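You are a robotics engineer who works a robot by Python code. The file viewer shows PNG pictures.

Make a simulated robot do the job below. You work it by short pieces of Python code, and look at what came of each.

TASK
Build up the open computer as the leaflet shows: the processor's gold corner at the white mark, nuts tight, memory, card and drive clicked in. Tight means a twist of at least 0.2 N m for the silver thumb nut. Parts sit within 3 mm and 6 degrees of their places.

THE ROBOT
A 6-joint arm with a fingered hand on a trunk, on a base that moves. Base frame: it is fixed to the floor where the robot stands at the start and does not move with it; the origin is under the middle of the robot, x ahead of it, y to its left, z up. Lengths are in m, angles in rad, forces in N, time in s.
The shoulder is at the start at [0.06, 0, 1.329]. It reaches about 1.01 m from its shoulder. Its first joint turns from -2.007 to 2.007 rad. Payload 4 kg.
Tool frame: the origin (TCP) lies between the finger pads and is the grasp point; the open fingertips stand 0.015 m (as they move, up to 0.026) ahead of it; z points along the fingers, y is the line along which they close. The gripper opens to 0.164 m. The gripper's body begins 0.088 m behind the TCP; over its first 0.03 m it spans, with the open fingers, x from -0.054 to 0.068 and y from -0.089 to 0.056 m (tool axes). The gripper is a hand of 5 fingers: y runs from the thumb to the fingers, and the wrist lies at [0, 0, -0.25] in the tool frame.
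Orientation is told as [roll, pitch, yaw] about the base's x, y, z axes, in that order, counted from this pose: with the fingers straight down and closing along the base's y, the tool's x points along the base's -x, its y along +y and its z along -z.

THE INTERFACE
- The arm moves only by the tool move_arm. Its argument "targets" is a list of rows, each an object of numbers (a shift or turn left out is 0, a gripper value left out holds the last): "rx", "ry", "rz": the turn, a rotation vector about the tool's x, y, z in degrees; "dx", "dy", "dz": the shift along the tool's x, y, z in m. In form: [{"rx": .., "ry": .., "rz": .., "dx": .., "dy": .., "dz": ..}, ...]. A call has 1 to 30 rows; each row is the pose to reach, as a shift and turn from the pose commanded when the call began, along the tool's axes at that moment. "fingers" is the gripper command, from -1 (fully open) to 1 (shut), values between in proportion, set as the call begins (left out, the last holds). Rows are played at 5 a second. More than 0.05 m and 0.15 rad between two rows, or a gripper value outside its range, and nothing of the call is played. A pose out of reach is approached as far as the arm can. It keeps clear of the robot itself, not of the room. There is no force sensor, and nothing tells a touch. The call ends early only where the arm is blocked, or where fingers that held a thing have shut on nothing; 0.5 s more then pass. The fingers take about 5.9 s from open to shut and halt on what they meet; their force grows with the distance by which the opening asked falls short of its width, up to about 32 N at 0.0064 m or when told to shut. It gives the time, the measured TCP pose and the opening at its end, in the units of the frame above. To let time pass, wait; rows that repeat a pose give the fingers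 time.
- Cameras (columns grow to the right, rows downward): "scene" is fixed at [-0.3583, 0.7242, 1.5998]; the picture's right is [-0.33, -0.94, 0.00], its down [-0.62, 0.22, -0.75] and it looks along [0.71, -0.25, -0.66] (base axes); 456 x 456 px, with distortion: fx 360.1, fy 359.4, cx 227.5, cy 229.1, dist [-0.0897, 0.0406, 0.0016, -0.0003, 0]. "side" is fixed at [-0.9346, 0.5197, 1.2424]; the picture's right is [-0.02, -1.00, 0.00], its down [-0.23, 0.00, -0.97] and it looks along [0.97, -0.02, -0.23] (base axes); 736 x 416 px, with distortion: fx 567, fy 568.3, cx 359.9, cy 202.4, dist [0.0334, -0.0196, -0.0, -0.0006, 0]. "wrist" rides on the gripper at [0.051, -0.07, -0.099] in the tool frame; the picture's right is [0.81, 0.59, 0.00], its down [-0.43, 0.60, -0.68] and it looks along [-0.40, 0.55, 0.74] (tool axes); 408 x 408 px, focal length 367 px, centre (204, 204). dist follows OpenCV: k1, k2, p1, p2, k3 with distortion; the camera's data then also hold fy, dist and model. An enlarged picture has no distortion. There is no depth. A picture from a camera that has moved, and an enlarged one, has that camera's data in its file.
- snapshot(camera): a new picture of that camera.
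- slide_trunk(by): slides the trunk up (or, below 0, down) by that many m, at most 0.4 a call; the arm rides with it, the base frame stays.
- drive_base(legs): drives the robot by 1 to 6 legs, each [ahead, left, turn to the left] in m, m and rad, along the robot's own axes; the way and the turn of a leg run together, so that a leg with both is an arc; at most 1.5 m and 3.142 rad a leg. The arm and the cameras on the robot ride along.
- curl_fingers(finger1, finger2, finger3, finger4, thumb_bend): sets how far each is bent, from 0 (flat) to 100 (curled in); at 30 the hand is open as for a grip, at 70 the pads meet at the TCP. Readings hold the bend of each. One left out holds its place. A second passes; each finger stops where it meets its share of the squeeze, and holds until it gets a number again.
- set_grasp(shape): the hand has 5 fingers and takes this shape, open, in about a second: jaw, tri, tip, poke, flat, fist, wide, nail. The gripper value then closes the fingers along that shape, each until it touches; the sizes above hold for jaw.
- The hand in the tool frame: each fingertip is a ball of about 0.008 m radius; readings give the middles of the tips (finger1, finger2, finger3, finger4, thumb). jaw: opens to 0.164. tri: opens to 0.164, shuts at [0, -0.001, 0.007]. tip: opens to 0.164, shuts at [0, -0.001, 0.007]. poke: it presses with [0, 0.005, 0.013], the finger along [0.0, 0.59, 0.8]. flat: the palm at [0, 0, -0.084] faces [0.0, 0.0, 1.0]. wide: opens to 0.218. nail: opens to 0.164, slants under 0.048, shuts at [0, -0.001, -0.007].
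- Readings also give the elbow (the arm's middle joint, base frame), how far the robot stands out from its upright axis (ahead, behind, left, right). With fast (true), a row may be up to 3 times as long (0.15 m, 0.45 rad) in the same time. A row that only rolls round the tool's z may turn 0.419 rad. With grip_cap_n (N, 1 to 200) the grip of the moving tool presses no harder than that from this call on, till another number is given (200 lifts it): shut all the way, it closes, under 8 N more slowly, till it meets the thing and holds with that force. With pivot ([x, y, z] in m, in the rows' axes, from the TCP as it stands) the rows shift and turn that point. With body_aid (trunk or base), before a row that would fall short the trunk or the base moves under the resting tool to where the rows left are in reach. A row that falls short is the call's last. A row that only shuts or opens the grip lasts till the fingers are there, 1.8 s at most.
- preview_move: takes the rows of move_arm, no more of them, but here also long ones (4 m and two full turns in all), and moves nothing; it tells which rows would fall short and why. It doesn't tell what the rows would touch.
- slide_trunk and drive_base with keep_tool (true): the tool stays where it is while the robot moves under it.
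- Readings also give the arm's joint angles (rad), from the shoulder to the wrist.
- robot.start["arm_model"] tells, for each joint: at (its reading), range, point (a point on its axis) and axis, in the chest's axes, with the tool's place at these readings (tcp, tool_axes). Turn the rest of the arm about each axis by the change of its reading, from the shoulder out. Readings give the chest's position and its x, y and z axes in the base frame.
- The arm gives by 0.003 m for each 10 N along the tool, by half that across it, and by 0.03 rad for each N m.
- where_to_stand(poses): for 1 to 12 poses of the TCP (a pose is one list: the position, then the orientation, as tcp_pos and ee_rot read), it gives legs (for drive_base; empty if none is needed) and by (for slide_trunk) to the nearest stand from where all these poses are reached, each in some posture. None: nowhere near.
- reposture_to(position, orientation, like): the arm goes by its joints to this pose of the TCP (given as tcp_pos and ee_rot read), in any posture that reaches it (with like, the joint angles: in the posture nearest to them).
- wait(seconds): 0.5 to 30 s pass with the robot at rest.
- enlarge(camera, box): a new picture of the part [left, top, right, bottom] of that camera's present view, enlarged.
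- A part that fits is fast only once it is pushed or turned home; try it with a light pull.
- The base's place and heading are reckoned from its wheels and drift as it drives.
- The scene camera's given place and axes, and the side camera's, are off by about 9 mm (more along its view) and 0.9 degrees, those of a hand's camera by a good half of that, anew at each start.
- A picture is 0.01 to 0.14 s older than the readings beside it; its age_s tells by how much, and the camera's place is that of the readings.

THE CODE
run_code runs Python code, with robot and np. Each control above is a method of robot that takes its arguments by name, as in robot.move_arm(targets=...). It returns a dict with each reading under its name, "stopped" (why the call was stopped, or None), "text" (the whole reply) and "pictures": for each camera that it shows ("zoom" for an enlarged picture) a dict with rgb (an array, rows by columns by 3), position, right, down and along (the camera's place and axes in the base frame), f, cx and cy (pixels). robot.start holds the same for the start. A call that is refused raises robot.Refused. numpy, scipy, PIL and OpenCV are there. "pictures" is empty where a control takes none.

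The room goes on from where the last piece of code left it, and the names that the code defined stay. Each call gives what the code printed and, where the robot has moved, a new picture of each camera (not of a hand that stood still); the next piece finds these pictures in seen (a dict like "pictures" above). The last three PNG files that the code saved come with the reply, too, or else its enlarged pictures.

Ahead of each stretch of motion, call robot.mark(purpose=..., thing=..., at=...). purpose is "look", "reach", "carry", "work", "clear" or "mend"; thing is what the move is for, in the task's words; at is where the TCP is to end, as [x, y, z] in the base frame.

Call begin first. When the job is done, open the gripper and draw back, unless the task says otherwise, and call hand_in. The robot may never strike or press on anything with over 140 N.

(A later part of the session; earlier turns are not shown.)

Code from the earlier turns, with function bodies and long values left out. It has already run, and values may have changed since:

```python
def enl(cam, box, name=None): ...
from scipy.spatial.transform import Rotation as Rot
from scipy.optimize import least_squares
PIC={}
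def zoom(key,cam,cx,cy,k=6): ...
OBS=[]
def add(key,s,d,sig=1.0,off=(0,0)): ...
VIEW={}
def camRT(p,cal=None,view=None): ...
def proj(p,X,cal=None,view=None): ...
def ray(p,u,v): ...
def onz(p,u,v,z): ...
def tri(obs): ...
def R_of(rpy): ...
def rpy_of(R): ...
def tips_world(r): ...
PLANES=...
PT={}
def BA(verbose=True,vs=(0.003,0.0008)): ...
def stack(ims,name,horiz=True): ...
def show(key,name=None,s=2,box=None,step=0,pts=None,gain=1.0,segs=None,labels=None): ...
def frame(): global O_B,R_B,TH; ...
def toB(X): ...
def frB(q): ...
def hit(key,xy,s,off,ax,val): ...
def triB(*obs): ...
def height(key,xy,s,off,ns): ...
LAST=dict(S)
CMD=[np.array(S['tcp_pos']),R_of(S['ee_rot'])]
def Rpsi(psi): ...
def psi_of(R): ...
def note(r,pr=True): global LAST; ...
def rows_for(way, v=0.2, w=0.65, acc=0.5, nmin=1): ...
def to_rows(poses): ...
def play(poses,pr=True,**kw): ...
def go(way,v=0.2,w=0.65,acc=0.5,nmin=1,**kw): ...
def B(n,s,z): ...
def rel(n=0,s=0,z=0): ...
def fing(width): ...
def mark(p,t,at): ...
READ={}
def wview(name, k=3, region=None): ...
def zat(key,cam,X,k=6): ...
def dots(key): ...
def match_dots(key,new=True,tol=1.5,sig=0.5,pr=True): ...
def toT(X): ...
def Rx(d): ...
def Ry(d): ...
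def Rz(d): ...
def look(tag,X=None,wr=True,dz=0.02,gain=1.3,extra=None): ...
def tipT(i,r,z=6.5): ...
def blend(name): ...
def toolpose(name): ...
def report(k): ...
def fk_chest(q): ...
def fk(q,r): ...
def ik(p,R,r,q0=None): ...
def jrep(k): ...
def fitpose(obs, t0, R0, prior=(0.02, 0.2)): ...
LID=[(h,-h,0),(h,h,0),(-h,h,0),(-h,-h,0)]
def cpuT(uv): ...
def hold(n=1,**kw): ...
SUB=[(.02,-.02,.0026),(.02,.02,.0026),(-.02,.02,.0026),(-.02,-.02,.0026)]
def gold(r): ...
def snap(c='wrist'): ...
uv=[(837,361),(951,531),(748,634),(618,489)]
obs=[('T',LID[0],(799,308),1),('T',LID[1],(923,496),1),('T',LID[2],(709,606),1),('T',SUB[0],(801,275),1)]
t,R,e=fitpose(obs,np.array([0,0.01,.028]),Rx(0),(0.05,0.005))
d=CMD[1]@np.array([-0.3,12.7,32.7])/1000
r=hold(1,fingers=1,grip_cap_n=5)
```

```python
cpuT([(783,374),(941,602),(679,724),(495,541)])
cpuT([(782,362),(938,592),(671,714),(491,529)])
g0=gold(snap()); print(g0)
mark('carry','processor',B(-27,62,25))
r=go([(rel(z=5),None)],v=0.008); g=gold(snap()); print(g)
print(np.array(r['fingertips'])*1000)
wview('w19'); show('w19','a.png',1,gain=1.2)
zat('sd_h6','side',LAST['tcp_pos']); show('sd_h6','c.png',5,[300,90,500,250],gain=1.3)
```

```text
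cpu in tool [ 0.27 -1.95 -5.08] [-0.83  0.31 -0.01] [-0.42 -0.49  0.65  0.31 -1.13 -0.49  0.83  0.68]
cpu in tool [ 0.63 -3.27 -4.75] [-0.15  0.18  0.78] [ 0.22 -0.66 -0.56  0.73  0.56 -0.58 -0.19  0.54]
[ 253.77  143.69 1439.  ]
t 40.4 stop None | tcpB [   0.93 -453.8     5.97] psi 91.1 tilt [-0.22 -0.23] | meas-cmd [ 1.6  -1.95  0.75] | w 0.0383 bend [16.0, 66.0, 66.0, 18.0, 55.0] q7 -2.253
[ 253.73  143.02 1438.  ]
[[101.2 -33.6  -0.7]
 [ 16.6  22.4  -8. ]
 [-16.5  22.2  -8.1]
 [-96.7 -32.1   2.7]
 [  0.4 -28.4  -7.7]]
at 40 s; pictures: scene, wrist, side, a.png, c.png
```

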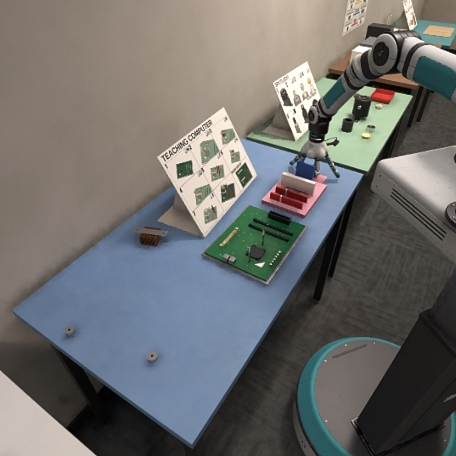

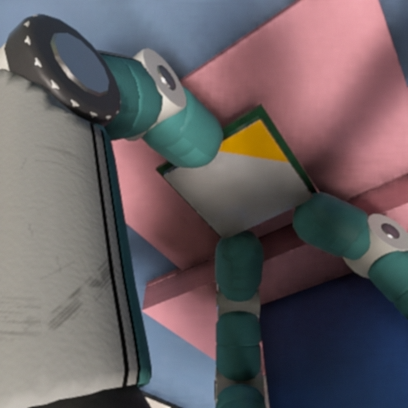

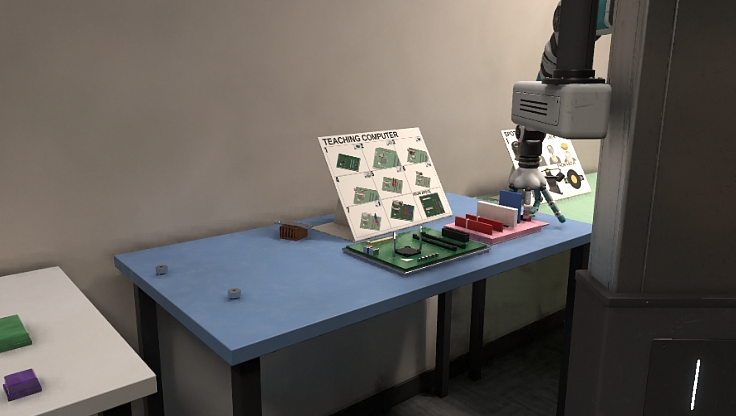

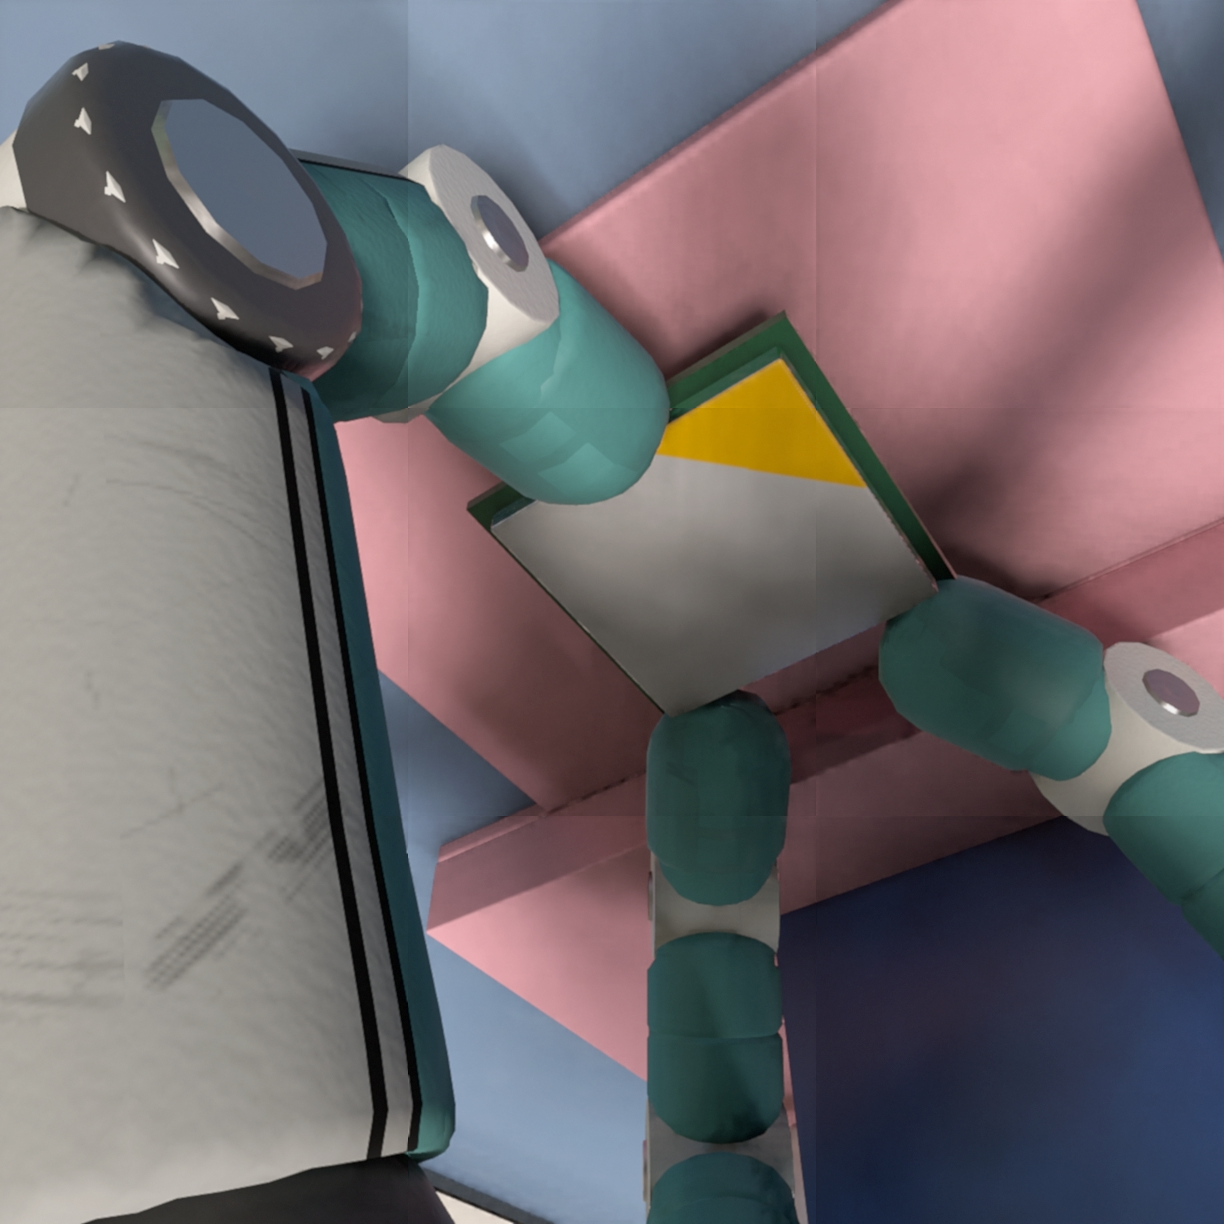

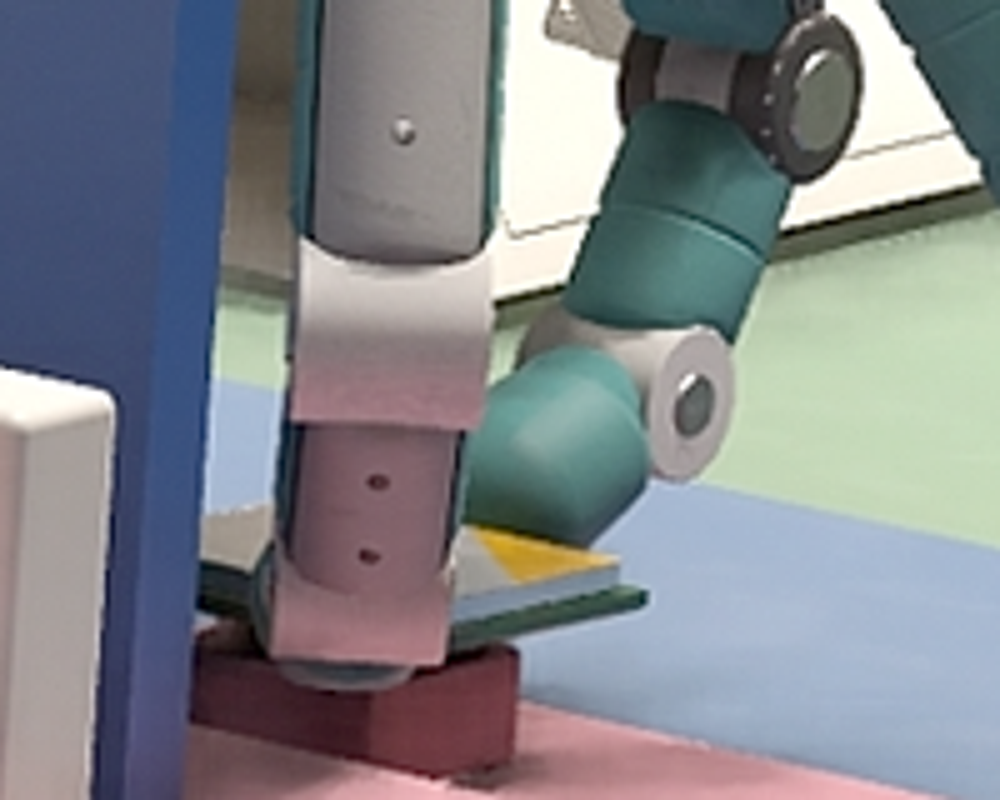

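```python
r=note(robot.curl_fingers(finger1=0,finger4=0)); print(np.array(r['fingertips'])*1000); print(gold(snap()))
```

```text
t 41.3 stop None | tcpB [   0.89 -454.02    5.97] psi 91.1 tilt [-0.22 -0.23] | meas-cmd [ 1.55 -2.17  0.75] | w 0.0864 bend [16.0, 65.0, 66.0, 18.0, 55.0] q7 -2.253
[[101.2 -33.6  -0.7]
 [ 16.   22.9  -6.3]
 [-16.5  22.2  -8.1]
 [-96.7 -32.1   2.7]
 [  0.4 -28.4  -7.7]]
[ 254.42  143.86 1434.  ]
at 41 s; pictures: scene, wrist, side
```

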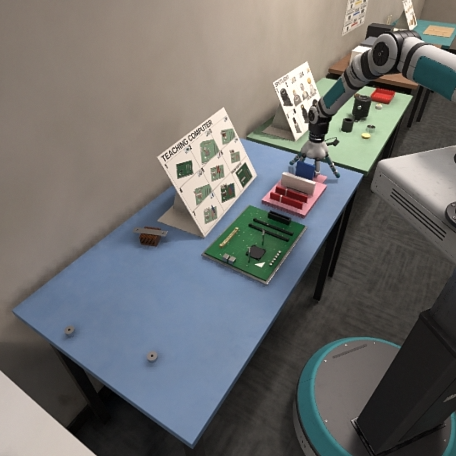

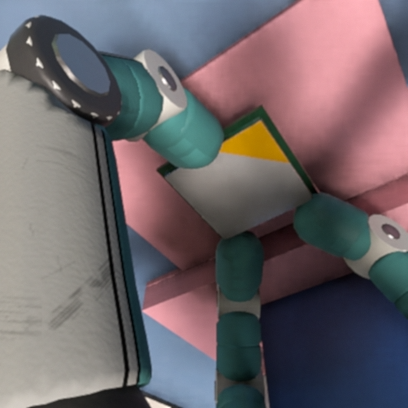

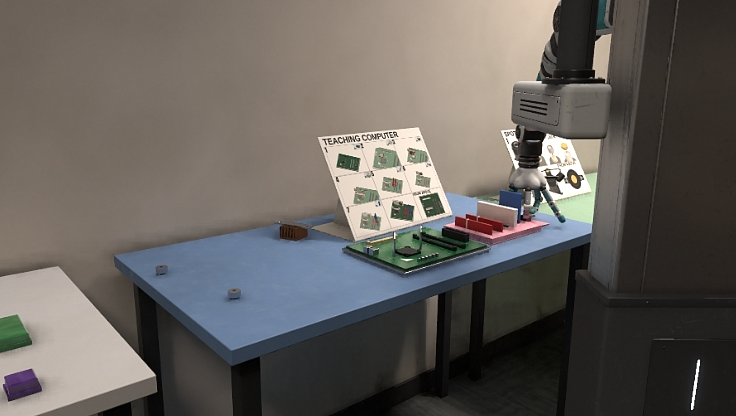

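```python
print(LAST['text'])
g0=gold(snap())
if LAST['shape']=='nail':
    r=go([(rel(z=4),None)],v=0.008,fingers=1); g=gold(snap()); print(g); print(np.array(r['fingertips'])*1000)
    if np.linalg.norm(g[:2]-g0[:2])<2.5:
        r=go([(rel(z=100),None)],v=0.08); print(gold(snap())); print(np.array(r['fingertips'])*1000)
```

```text
clock: 41.3
tcp_pos: [0.7063, 0.001, 0.8221]
ee_rot: [-0.004, 0.004, 0.689]
grip_width: 0.0864
shape: fingers
bend: [16.0, 65.0, 66.0, 18.0, 55.0]
fingertips: [[0.1012, -0.0336, -0.0007], [0.016, 0.0229, -0.0063], [-0.0165, 0.0222, -0.0081], [-0.0967, -0.0321, 0.0027], [0.0004, -0.0284, -0.0077]]
joint angles: [-0.002, 1.379, 0.0, 1.065, -0.007, 0.696, -2.253]
elbow: [0.4137, -0.0003, 1.3592]
trunk travel left (down, up): [-0.857, 0.133]
robot x, y, heading: [-0.0021, 0.0025, 0.002]
stands out: [0.814, 0.308, 0.308, 0.308]
chest position: [0.0029, 0.0008, 1.3287]
chest axes: [[1.0, 0.0, -0.0024], [0.0, 1.0, -0.0009], [0.0024, 0.0009, 1.0]]
at 41 s; pictures: none, as the robot has not moved
```

```python
r=hold(1,fingers=1); g=gold(snap()); print(r['shape'],g); print(np.array(r['fingertips'])*1000)
if r['shape']=='nail' and np.linalg.norm(g[:2]-g0[:2])<2.5:
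    r=go([(rel(z=12),None)],v=0.03); print(gold(snap())); print(np.array(r['fingertips'])*1000)
```

```text
t 42.0 stop None | tcpB [   0.89 -454.02    5.97] psi 91.1 tilt [-0.22 -0.23] | meas-cmd [ 1.55 -2.17  0.75] | w 0.0385 bend [15.0, 65.0, 66.0, 12.0, 55.0] q7 -2.253
nail [ 254.53  144.11 1434.  ]
[[ 101.9  -33.3   -0.6]
 [  16.    22.9   -6.3]
 [ -15.2   23.9   -8.2]
 [-106.2  -34.    -4.8]
 [   0.4  -28.4   -7.7]]
t 43.3 stop None | tcpB [  -0.71 -452.5    17.17] psi 91.1 tilt [-0.22 -0.23] | meas-cmd [-0.05 -0.64 -0.05] | w 0.0385 bend [20.0, 65.0, 66.0, 18.0, 55.0] q7 -2.255
[ 254.49  144.05 1437.  ]
[[ 97.3 -31.6   0.8]
 [ 16.   22.9  -6.3]
 [-15.2  23.9  -8.2]
 [-97.6 -32.2   1.7]
 [  0.4 -28.4  -7.7]]
at 43 s; pictures: scene, wrist, side
```

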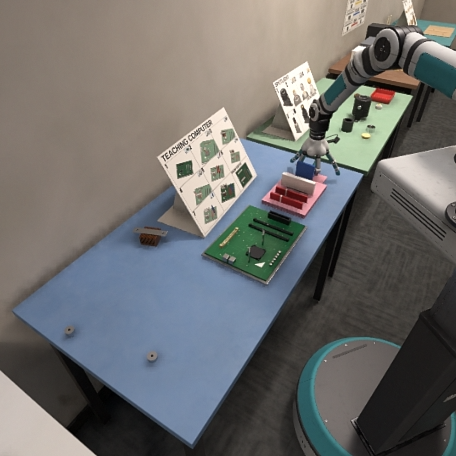

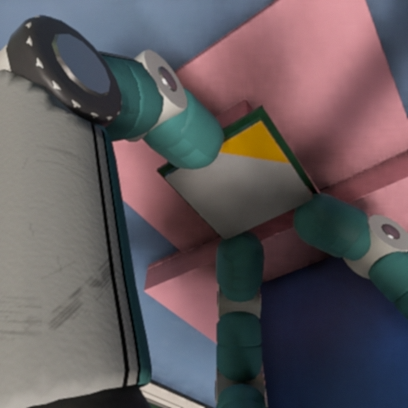

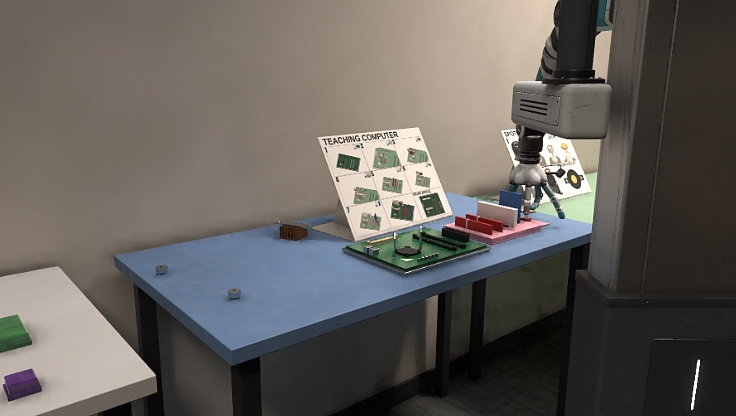

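```python
def spline(pts,n=24):
    # smooth curve through control polygon (Chaikin), ends kept
    P=[np.asarray(p,float) for p in pts]
    for _ in range(3):
        Q=[P[0]]
        for i in range(len(P)-1):
            a,b=P[i],P[i+1]; L=np.linalg.norm(b[:3]-a[:3]); f=min(0.25,25/max(L,1e-6))
            if i>0: Q.append(a+(b-a)*f)
            if i<len(P)-2: Q.append(b-(b-a)*f)
        Q.append(P[-1]); P=Q
    return P
def curB(): return np.append(toB(CMD[0])*1000,PSI)
def path(pts,**kw):
    # pts: (n,s,z,psi) in board frame; psi unwrapped
    global PSI
    P=spline([curB()]+list(pts)); PSI=pts[-1][3]
    return go([(B(*p[:3]),Rpsi(p[3])) for p in P[1:]],**kw)
PSI=91
mark('carry','processor',B(-27,62,10))
r=path([(-1,-456,135,91),(-27,62,125,0),(-27,62,98,0)],v=0.18,acc=0.8)
print(gold(snap())); print(np.array(r['fingertips'])*1000)
look('20',X=B(-27,62,70)); blend('w20'); match_dots('w20',tol=2)
```

```text
t 48.0 stop None | tcpB [-26.81  60.91  96.97] psi 0.0 tilt [-0.17 -0.11] | meas-cmd [ 0.19 -1.09 -1.03] | w 0.0386 bend [23.0, 65.0, 66.0, 18.0, 55.0] q7 0.23
[ 254.38  143.99 1426.  ]
[[ 94.1 -30.    3.3]
 [ 16.   23.6  -8.2]
 [-14.6  22.4  -8.6]
 [-97.6 -32.2   1.7]
 [  0.4 -28.4  -7.7]]
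w20 dots 10 matched 10 shift [-1.43 -0.59  0.03] area 7.59994720532157
at 48 s; pictures: scene, wrist, side, a.png, b.png, c.png
```

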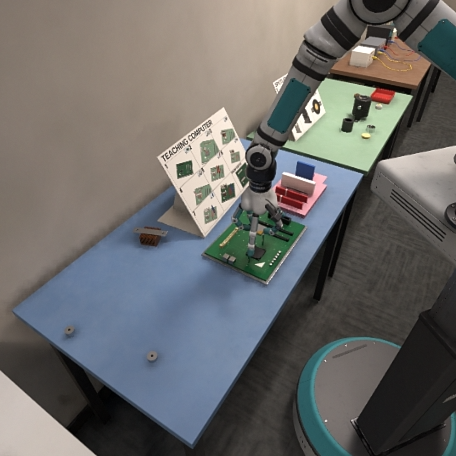

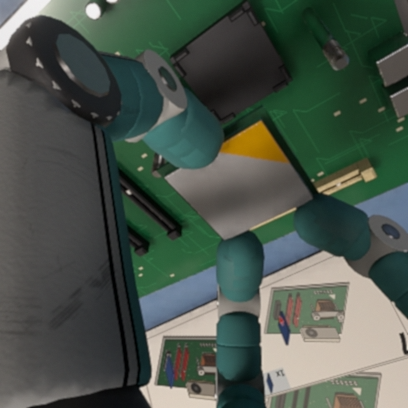

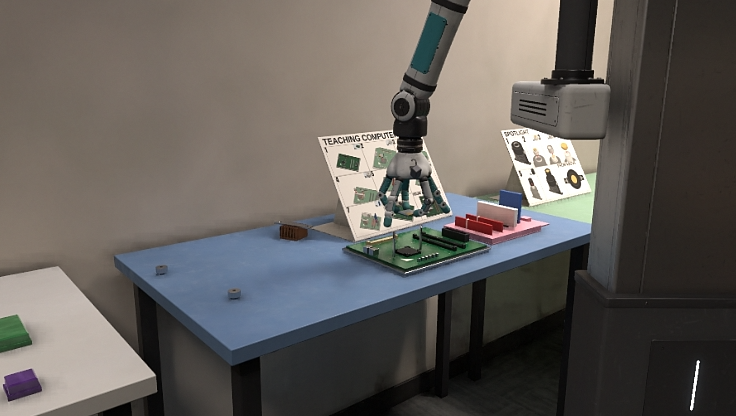

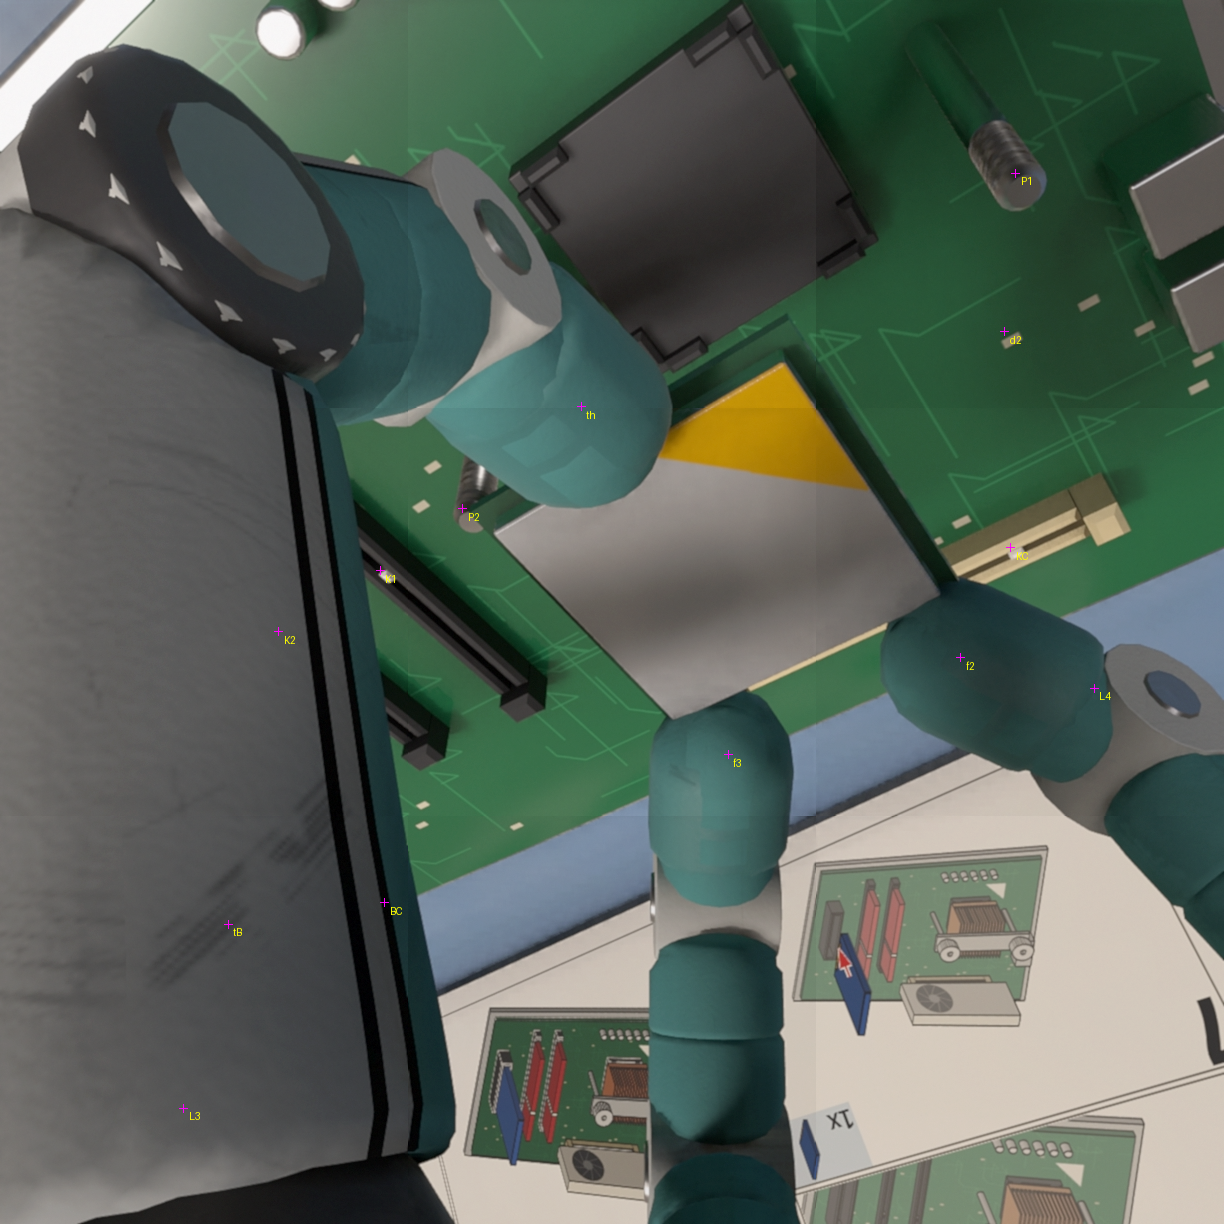

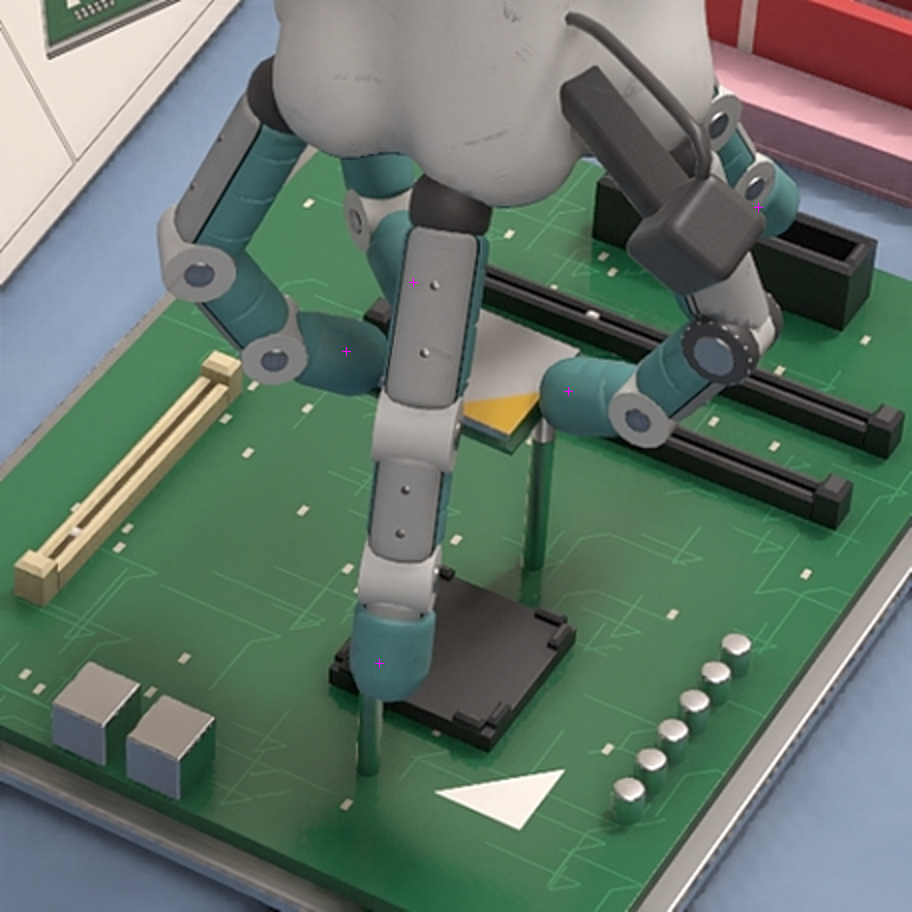

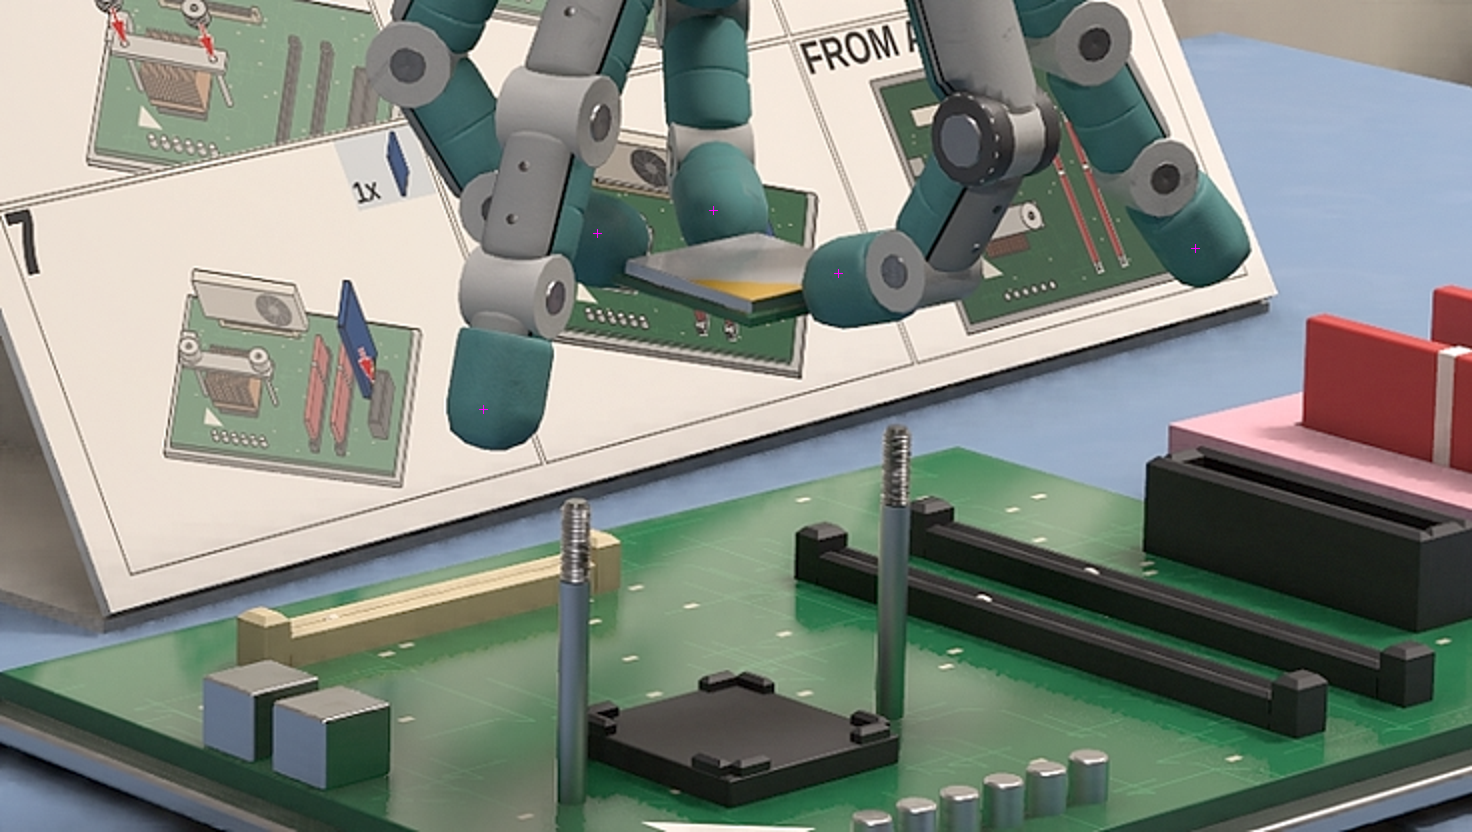

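```python
add('w20',1,dict(S0=(742,5),S1=(877,239),S3=(511,179),P1=(1022,186),P2=(471,520),KC=(1016,553),K1=(383,574),d2=(1011,341),E0=(783,364),E1=(939,595),E2=(673,718),E3=(494,533)),1.5)
add('sc_b1',7,dict(S0=(638,738),S3=(938,352),S1=(73,490)),off=(262,150)); add('sd_b1',7,dict(S0=(648,503),S3=(1234,338)),off=(315,170))
add('sd_h20',2,dict(E0=(750,301),E1=(626,261),E2=(759,233))); add('sc_h20',2,dict(E0=(510,434),E3=(579,353)))
PLANES['sock']=['S0','S1','S3']
np.set_printoptions(precision=4); sd=BA(); frame(); np.set_printoptions(precision=2)
for n in ['BA','P1','P2','S0','S1','S3','E0','E1','E2','E3','K1','K2','KC']: print(n,toB(PT[n])*1000)
report('w20'); jrep('w20')
tc,Rc=cpuT([(783,364),(939,595),(673,718),(494,533)]); t,R=toolpose('w20'); print(toB(t+R@tc)*1000,psi_of(R@Rc))
show('w20','a.png',3,[490,0,900,390],gain=2)
```

```text
scene [ 0.0027 -0.0013  0.0033 -0.008  -0.0066  0.0068] sd [0.0012 0.0016 0.0013 0.0023 0.0015 0.002 ]
side [-0.0003 -0.0024 -0.0052 -0.003   0.0015 -0.0001] sd [0.0007 0.0016 0.0008 0.0027 0.0011 0.0026]
wrist [-0.001  -0.0032 -0.0052 -0.013   0.0031  0.0042] sd [0.0016 0.0019 0.0019 0.0004 0.0003 0.0006]
w0 [ 0.0011  0.0018  0.0006 -0.0002  0.0003  0.0007]
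w1 [ 0.0001 -0.0001 -0.0001 -0.0006  0.0003 -0.0002]
w15 [-0.0003 -0.0008  0.0014  0.0001 -0.0002 -0.    ]
w2 [ 0.0009 -0.0002 -0.0009 -0.     -0.0002  0.0002]
w20 [-0.0009  0.0003  0.0007 -0.0001 -0.0004 -0.0007]
w3 [-0.0006 -0.0001  0.0004 -0.0001 -0.0007  0.0001]
sc_b1 32 rms 0.37 []
sd_b1 28 rms 0.38 []
sd_b2 15 rms 0.45 []
sd_t 11 rms 0.51 []
sc_t 13 rms 0.42 []
sc_b2 24 rms 0.33 []
w0_a 12 rms 0.48 []
w0_b 4 rms 0.52 []
w0_c 14 rms 0.39 []
sc_h0 5 rms 0.95 []
sd_n 2 rms 0.22 []
sc_n1 1 rms 0.31 []
sc_n2 1 rms 0.12 []
sc_c 11 rms 0.21 []
sd_c 10 rms 0.25 []
sc_full 6 rms 0.50 []
sd_full 6 rms 0.36 []
w1 31 rms 0.43 []
sc_h1 5 rms 1.21 []
sd_h1 5 rms 1.58 []
T 5 rms 6.52 []
w2 14 rms 0.82 []
w3 4 rms 0.55 []
w15 3 rms 0.67 []
w20 22 rms 0.91 [('K1', array([2.7, 2.6]))]
sd_h20 3 rms 0.35 []
sc_h20 2 rms 0.86 []
BA [106.5  141.74   0.02]
P1 [-29.97 106.1   60.97]
P2 [-29.79  18.    60.96]
S0 [-52.79  85.14   5.69]
S1 [-6.58 85.21  5.7 ]
S3 [-52.74  38.95   5.71]
E0 [-48.16  78.43 100.93]
E1 [-12.92  78.33 101.82]
E2 [-13.44  42.71 102.33]
E3 [-47.87  42.16 100.19]
K1 [ -0.02 -40.23   7.15]
K2 [  0.18 -73.09   7.14]
KC [75.1  77.85  7.31]
w20 true [-27.68  59.9   96.61] psi 0.20 tilt [-0.21 -0.14] | true-cmd [ 0.11 -1.36 -1.49] rot [-0.14  0.21  0.13] | true-read [-0.07 -0.27 -0.46]
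w20 q [-0.9   0.89  0.    1.86 -0.    0.4   0.23] | q-ik(cmd) mrad [ 0.57 -2.68  0.    3.6  -5.67  4.03  2.13] | true-fk [ 1.95 -0.07 -2.11] [ 0.05 -0.04 -0.02] chest [0.0008, 0.0038, 1.3296]
cpu in tool [ 0.48 -2.63 -4.5 ] [-0.74 -0.46  0.72] [ 0.27 -0.2  -0.54  0.32  0.71 -0.2  -0.41  0.1 ]
[-30.3   60.38 101.11] -0.5187242478294425
at 48 s; pictures: a.png
```

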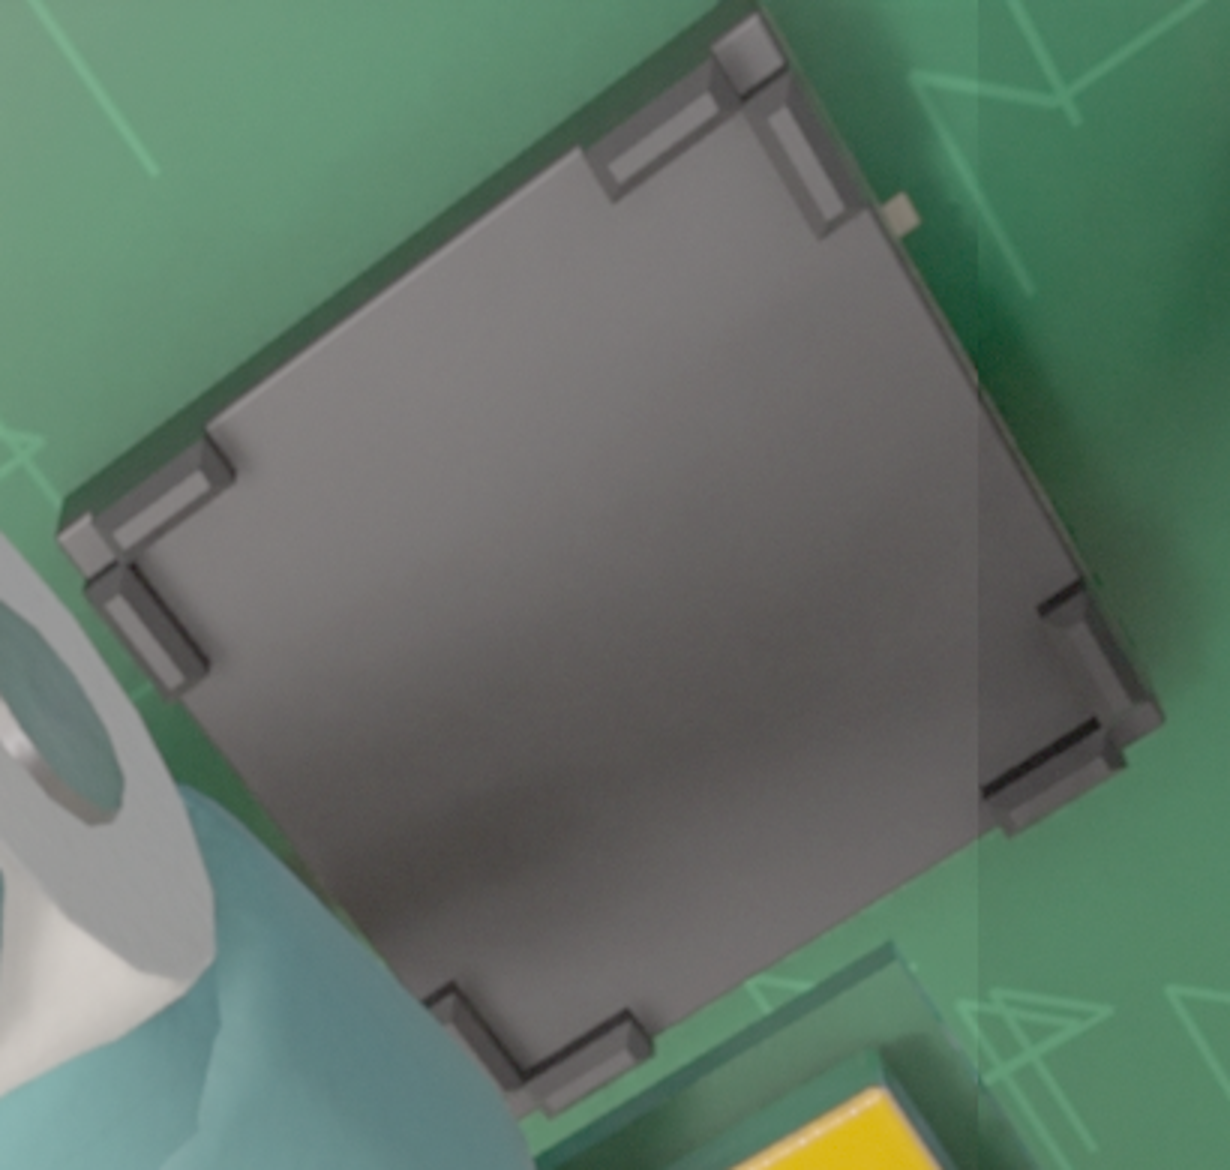

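```python
print('cap',triB(('sc_h20',(672,731),2,(0,0)),('sd_h20',(959,793),2,(0,0))))
t,R=toolpose('w20'); Ec=np.mean([PT['E%d'%i] for i in range(4)],0); tcpu=0.5*(tc+R.T@(Ec-t)); print(tcpu*1000)
def aim(view,m,target,dR=np.eye(3)):
    # commanded pose that brings tool point m to target, turning by dR (tool axes)
    t,R=toolpose(view); r,cp,cR=READ[view]
    Rn=R@dR; return cp+(target-Rn@m-t), cR@dR
p,Rn=aim('w20',tcpu,B(-29.8,62.07,17.5),Rz(-0.4)@Rx(-2.7))
r=go([(p+[0,0,0.05],Rn),(p,Rn)],v=0.07)
print(np.array(r['fingertips'])*1000)
look('21',X=B(-27,62,25)); blend('w21'); match_dots('w21',tol=2)
```

```text
cap [-91.3   61.16   8.46]
[ 0.49 -2.78 -4.6 ]
t 50.4 stop None | tcpB [-25.91  62.64  16.17] psi 0.7 tilt [ 2.58 -0.31] | meas-cmd [ 1.03 -0.31  1.65] | w 0.0386 bend [23.0, 65.0, 66.0, 18.0, 55.0] q7 0.3
[[ 94.1 -30.    3.3]
 [ 16.   23.6  -8.2]
 [-14.6  22.4  -8.6]
 [-98.  -31.5   0.4]
 [  0.4 -28.4  -7.7]]
w21 dots 7 matched 6 shift [-0.32 -0.45  0.04] area 7.2223142047170095
at 50 s; pictures: scene, wrist, side, a.png, b.png, c.png
```

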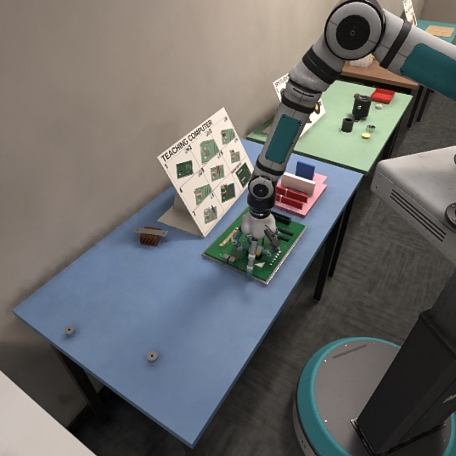

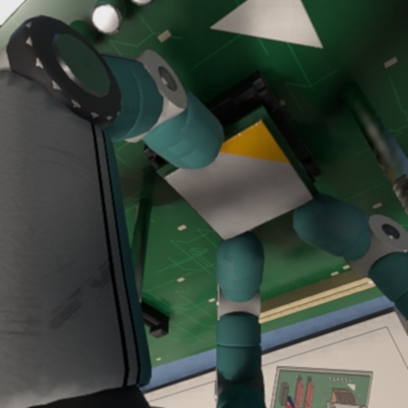

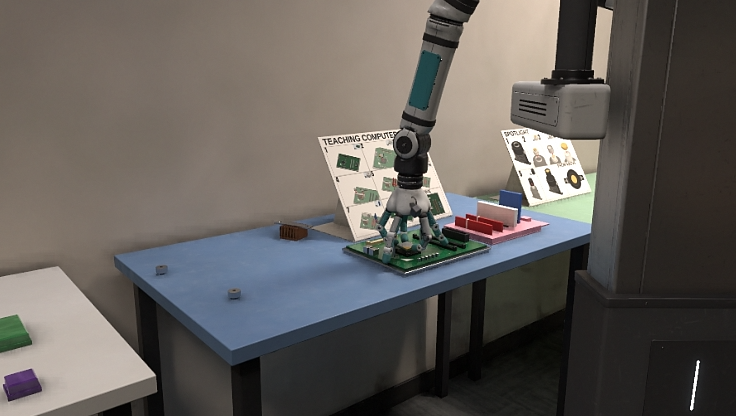

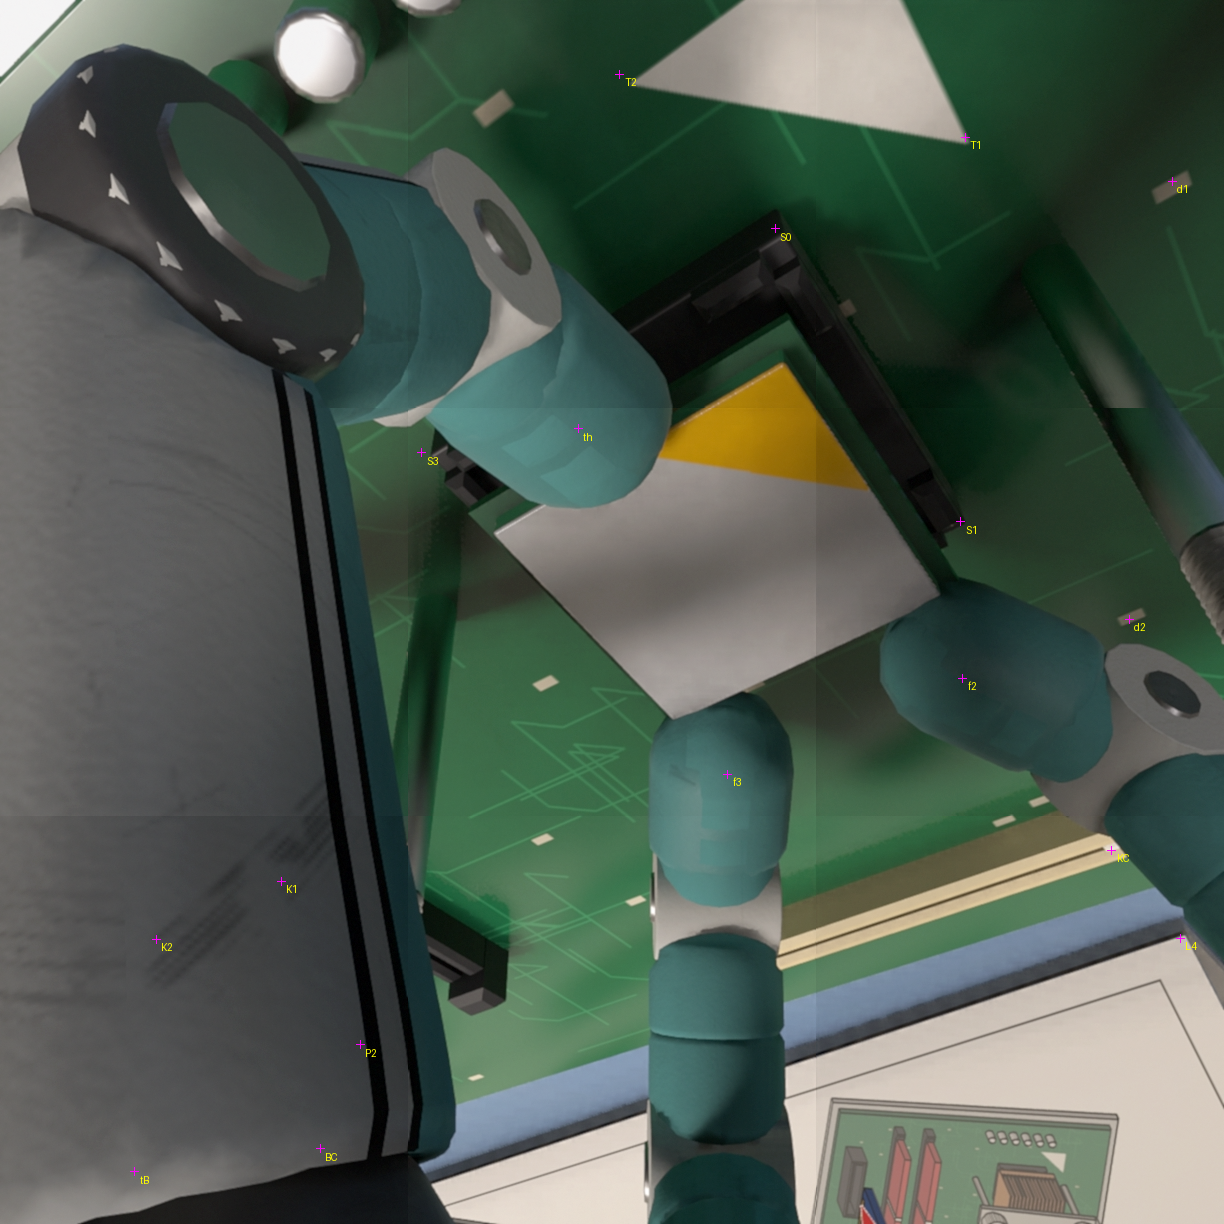

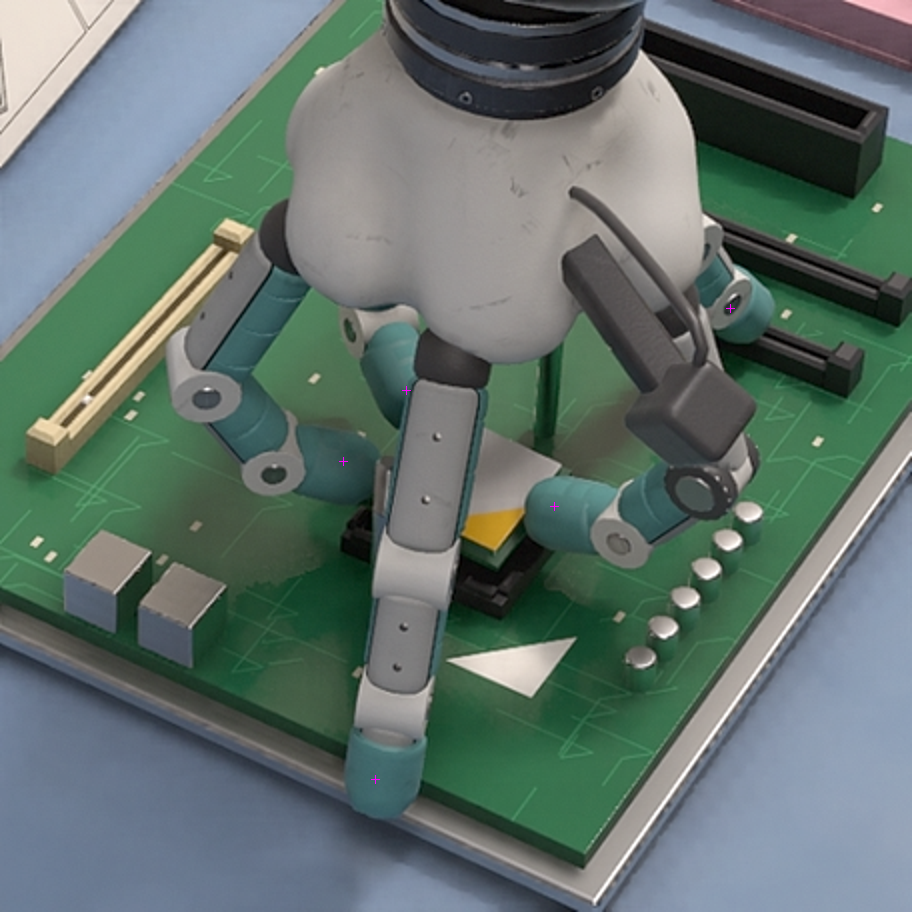

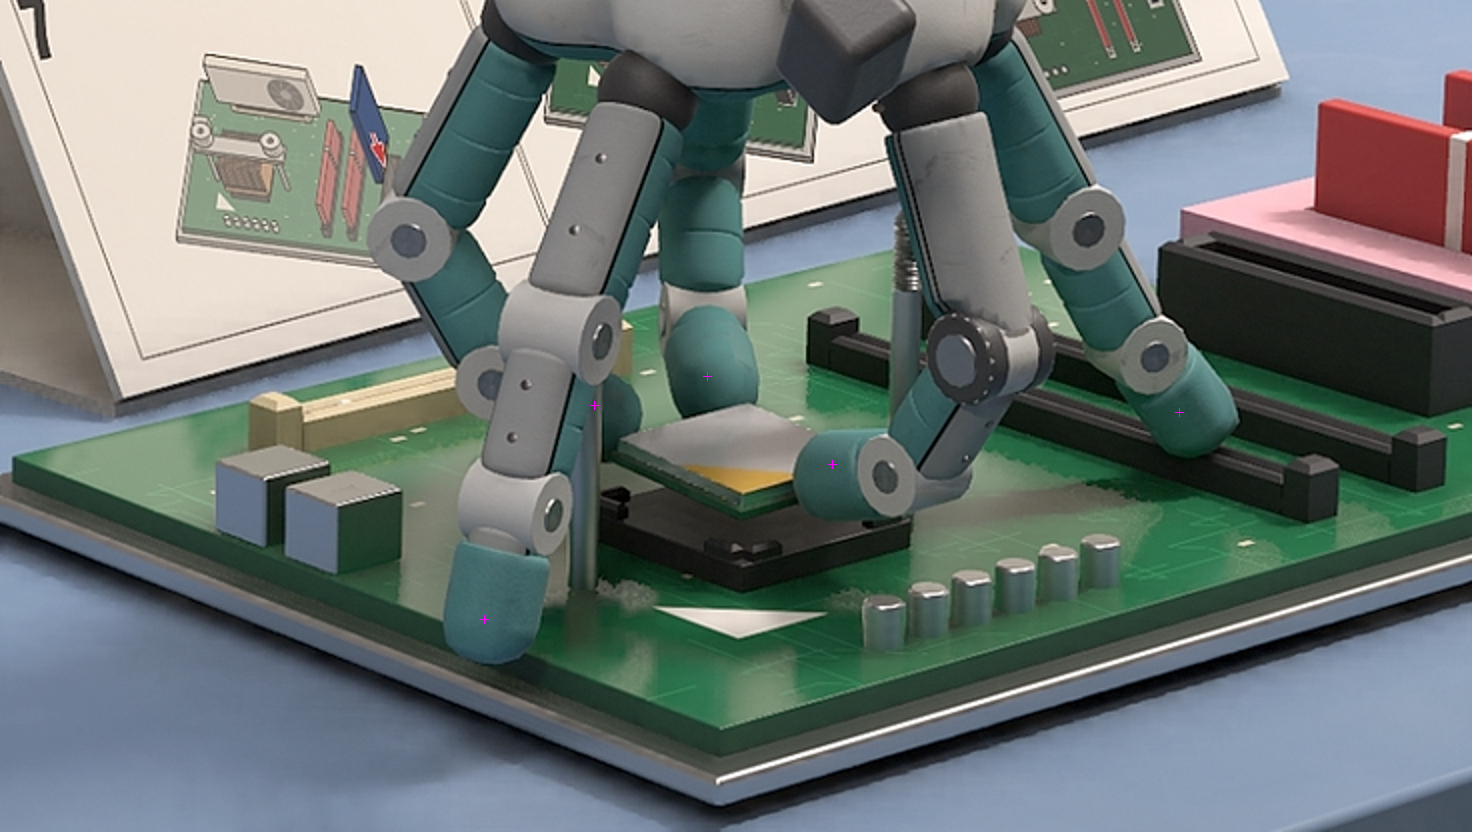

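```python
def reg(key,vs=(0.004,0.003),pr=True):
    ob=[o for o in OBS if o[0]==key and o[1] in PT]; X=np.array([PT[o[1]] for o in ob]); uv=np.array([[o[2],o[3]] for o in ob]); sg=np.array([o[4] for o in ob])
    v=PIC[key]['view']
    f=lambda x: np.concatenate([((proj(key,X,None,{v:x})-uv)/np.hypot(sg,1.0)[:,None]).ravel(),x[:3]/vs[0],x[3:]/vs[1]])
    s=least_squares(f,np.zeros(6),x_scale=1e-3,loss='soft_l1'); VIEW[v]=s.x
    e=np.linalg.norm(proj(key,X)-uv,axis=1)
    if pr: print(key,len(ob),'pts rms %.2f'%np.sqrt((e**2).mean()),[(o[1],round(x,1)) for o,x in zip(ob,e) if x>2.5]); report(key)
add('w21',1,dict(d1=(1171.5,187.5),d2=(1131,617),S1=(962,524),S3=(426,459),S0=(779,236)),1.5)
reg('w21')
t,R=toolpose('w21'); print(toB(t+R@tcpu)*1000)
uv=[(783,364),(939,595),(673,718),(494,533)]
obs=[('w21',m,u,1.5) for m,u in zip(LID,uv)]+[('sd_h21',LID[0],(741/2,492/2),.5),('sd_h21',LID[1],(620/2,439/2),.5),('sd_h21',LID[2],(753/2,402/2),.5),('sc_h21',LID[0],(494/2,552/2),.5),('sc_h21',LID[3],(561/2,467/2),.5)]
tt,RR,e=fitpose(obs,t+R@tcpu,R); print(toB(tt)*1000,psi_of(RR),np.degrees(RR[:,2]@R_B),e)
for m in SUB: print(toB(tt+RR@(np.array(m)+[0,0,.0016]))*1000)
```

```text
w21 11 pts rms 2.40 [('S3', np.float64(7.2))]
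w21 true [-26.88  62.33  15.11] psi 0.63 tilt [ 2.67 -0.41] | true-cmd [ 0.05 -0.62  0.6 ] rot [-0.44  0.03  0.14] | true-read [-0.98 -0.31 -1.05]
[-29.88  62.83  19.57]
[-30.19  63.01  20.2 ] -0.59373845934272 [  3.48  -1.15 -57.18] [ 1.87 -0.47 -0.02  1.85 -0.95  1.51 -1.35 -0.11  0.58  1.06 -0.98  0.47 -3.    2.1   1.35  0.07  2.89 -1.19]
[-49.67  83.12  14.4 ]
[-9.75 82.71 16.84]
[-10.21  42.72  17.62]
[-50.13  43.13  15.18]
at 50 s; pictures: none, as the robot has not moved
```

```python
r=go([(rel(n=0.3,s=-0.9,z=-6.5),None)],v=0.015); print(np.array(r['fingertips'])*1000)
wview('w22'); blend('w22'); match_dots('w22',tol=2); reg('w22')
t,R=toolpose('w22'); print(toB(t+R@tcpu)*1000)
zat('sd_h22','side',B(-30,62,8)); zat('sc_h22','scene',B(-30,62,8))
show('w22','a.png',2,[380,220,1020,760],gain=1.8); show('sd_h22','c.png',6,[270,150,470,260],gain=1.8); show('sc_h22','b.png',6,[150,160,310,300],gain=1.8)
```

```text
t 51.5 stop None | tcpB [-25.47  59.49  10.37] psi 0.6 tilt [ 2.42 -1.41] | meas-cmd [ 1.16 -2.57  2.35] | w 0.0386 bend [23.0, 65.0, 66.0, 15.0, 55.0] q7 0.361
[[  94.1  -30.     3.3]
 [  16.    23.6   -8.2]
 [ -14.6   22.4   -8.6]
 [-102.3  -33.3   -1.7]
 [   0.4  -28.4   -7.7]]
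w22 dots 4 matched 4 shift [ 0.56 -0.41  0.03] area 7.208914122108894
w22 3 pts rms 0.09 []
w22 true [-26.04  60.9   10.5 ] psi 0.67 tilt [ 2.44 -1.37] | true-cmd [ 0.6  -1.16  2.48] rot [-1.4   0.26  0.13] | true-read [-0.57  1.41  0.13]
[-29.02  61.47  14.96]
at 52 s; pictures: scene, wrist, side, a.png, c.png, b.png
```

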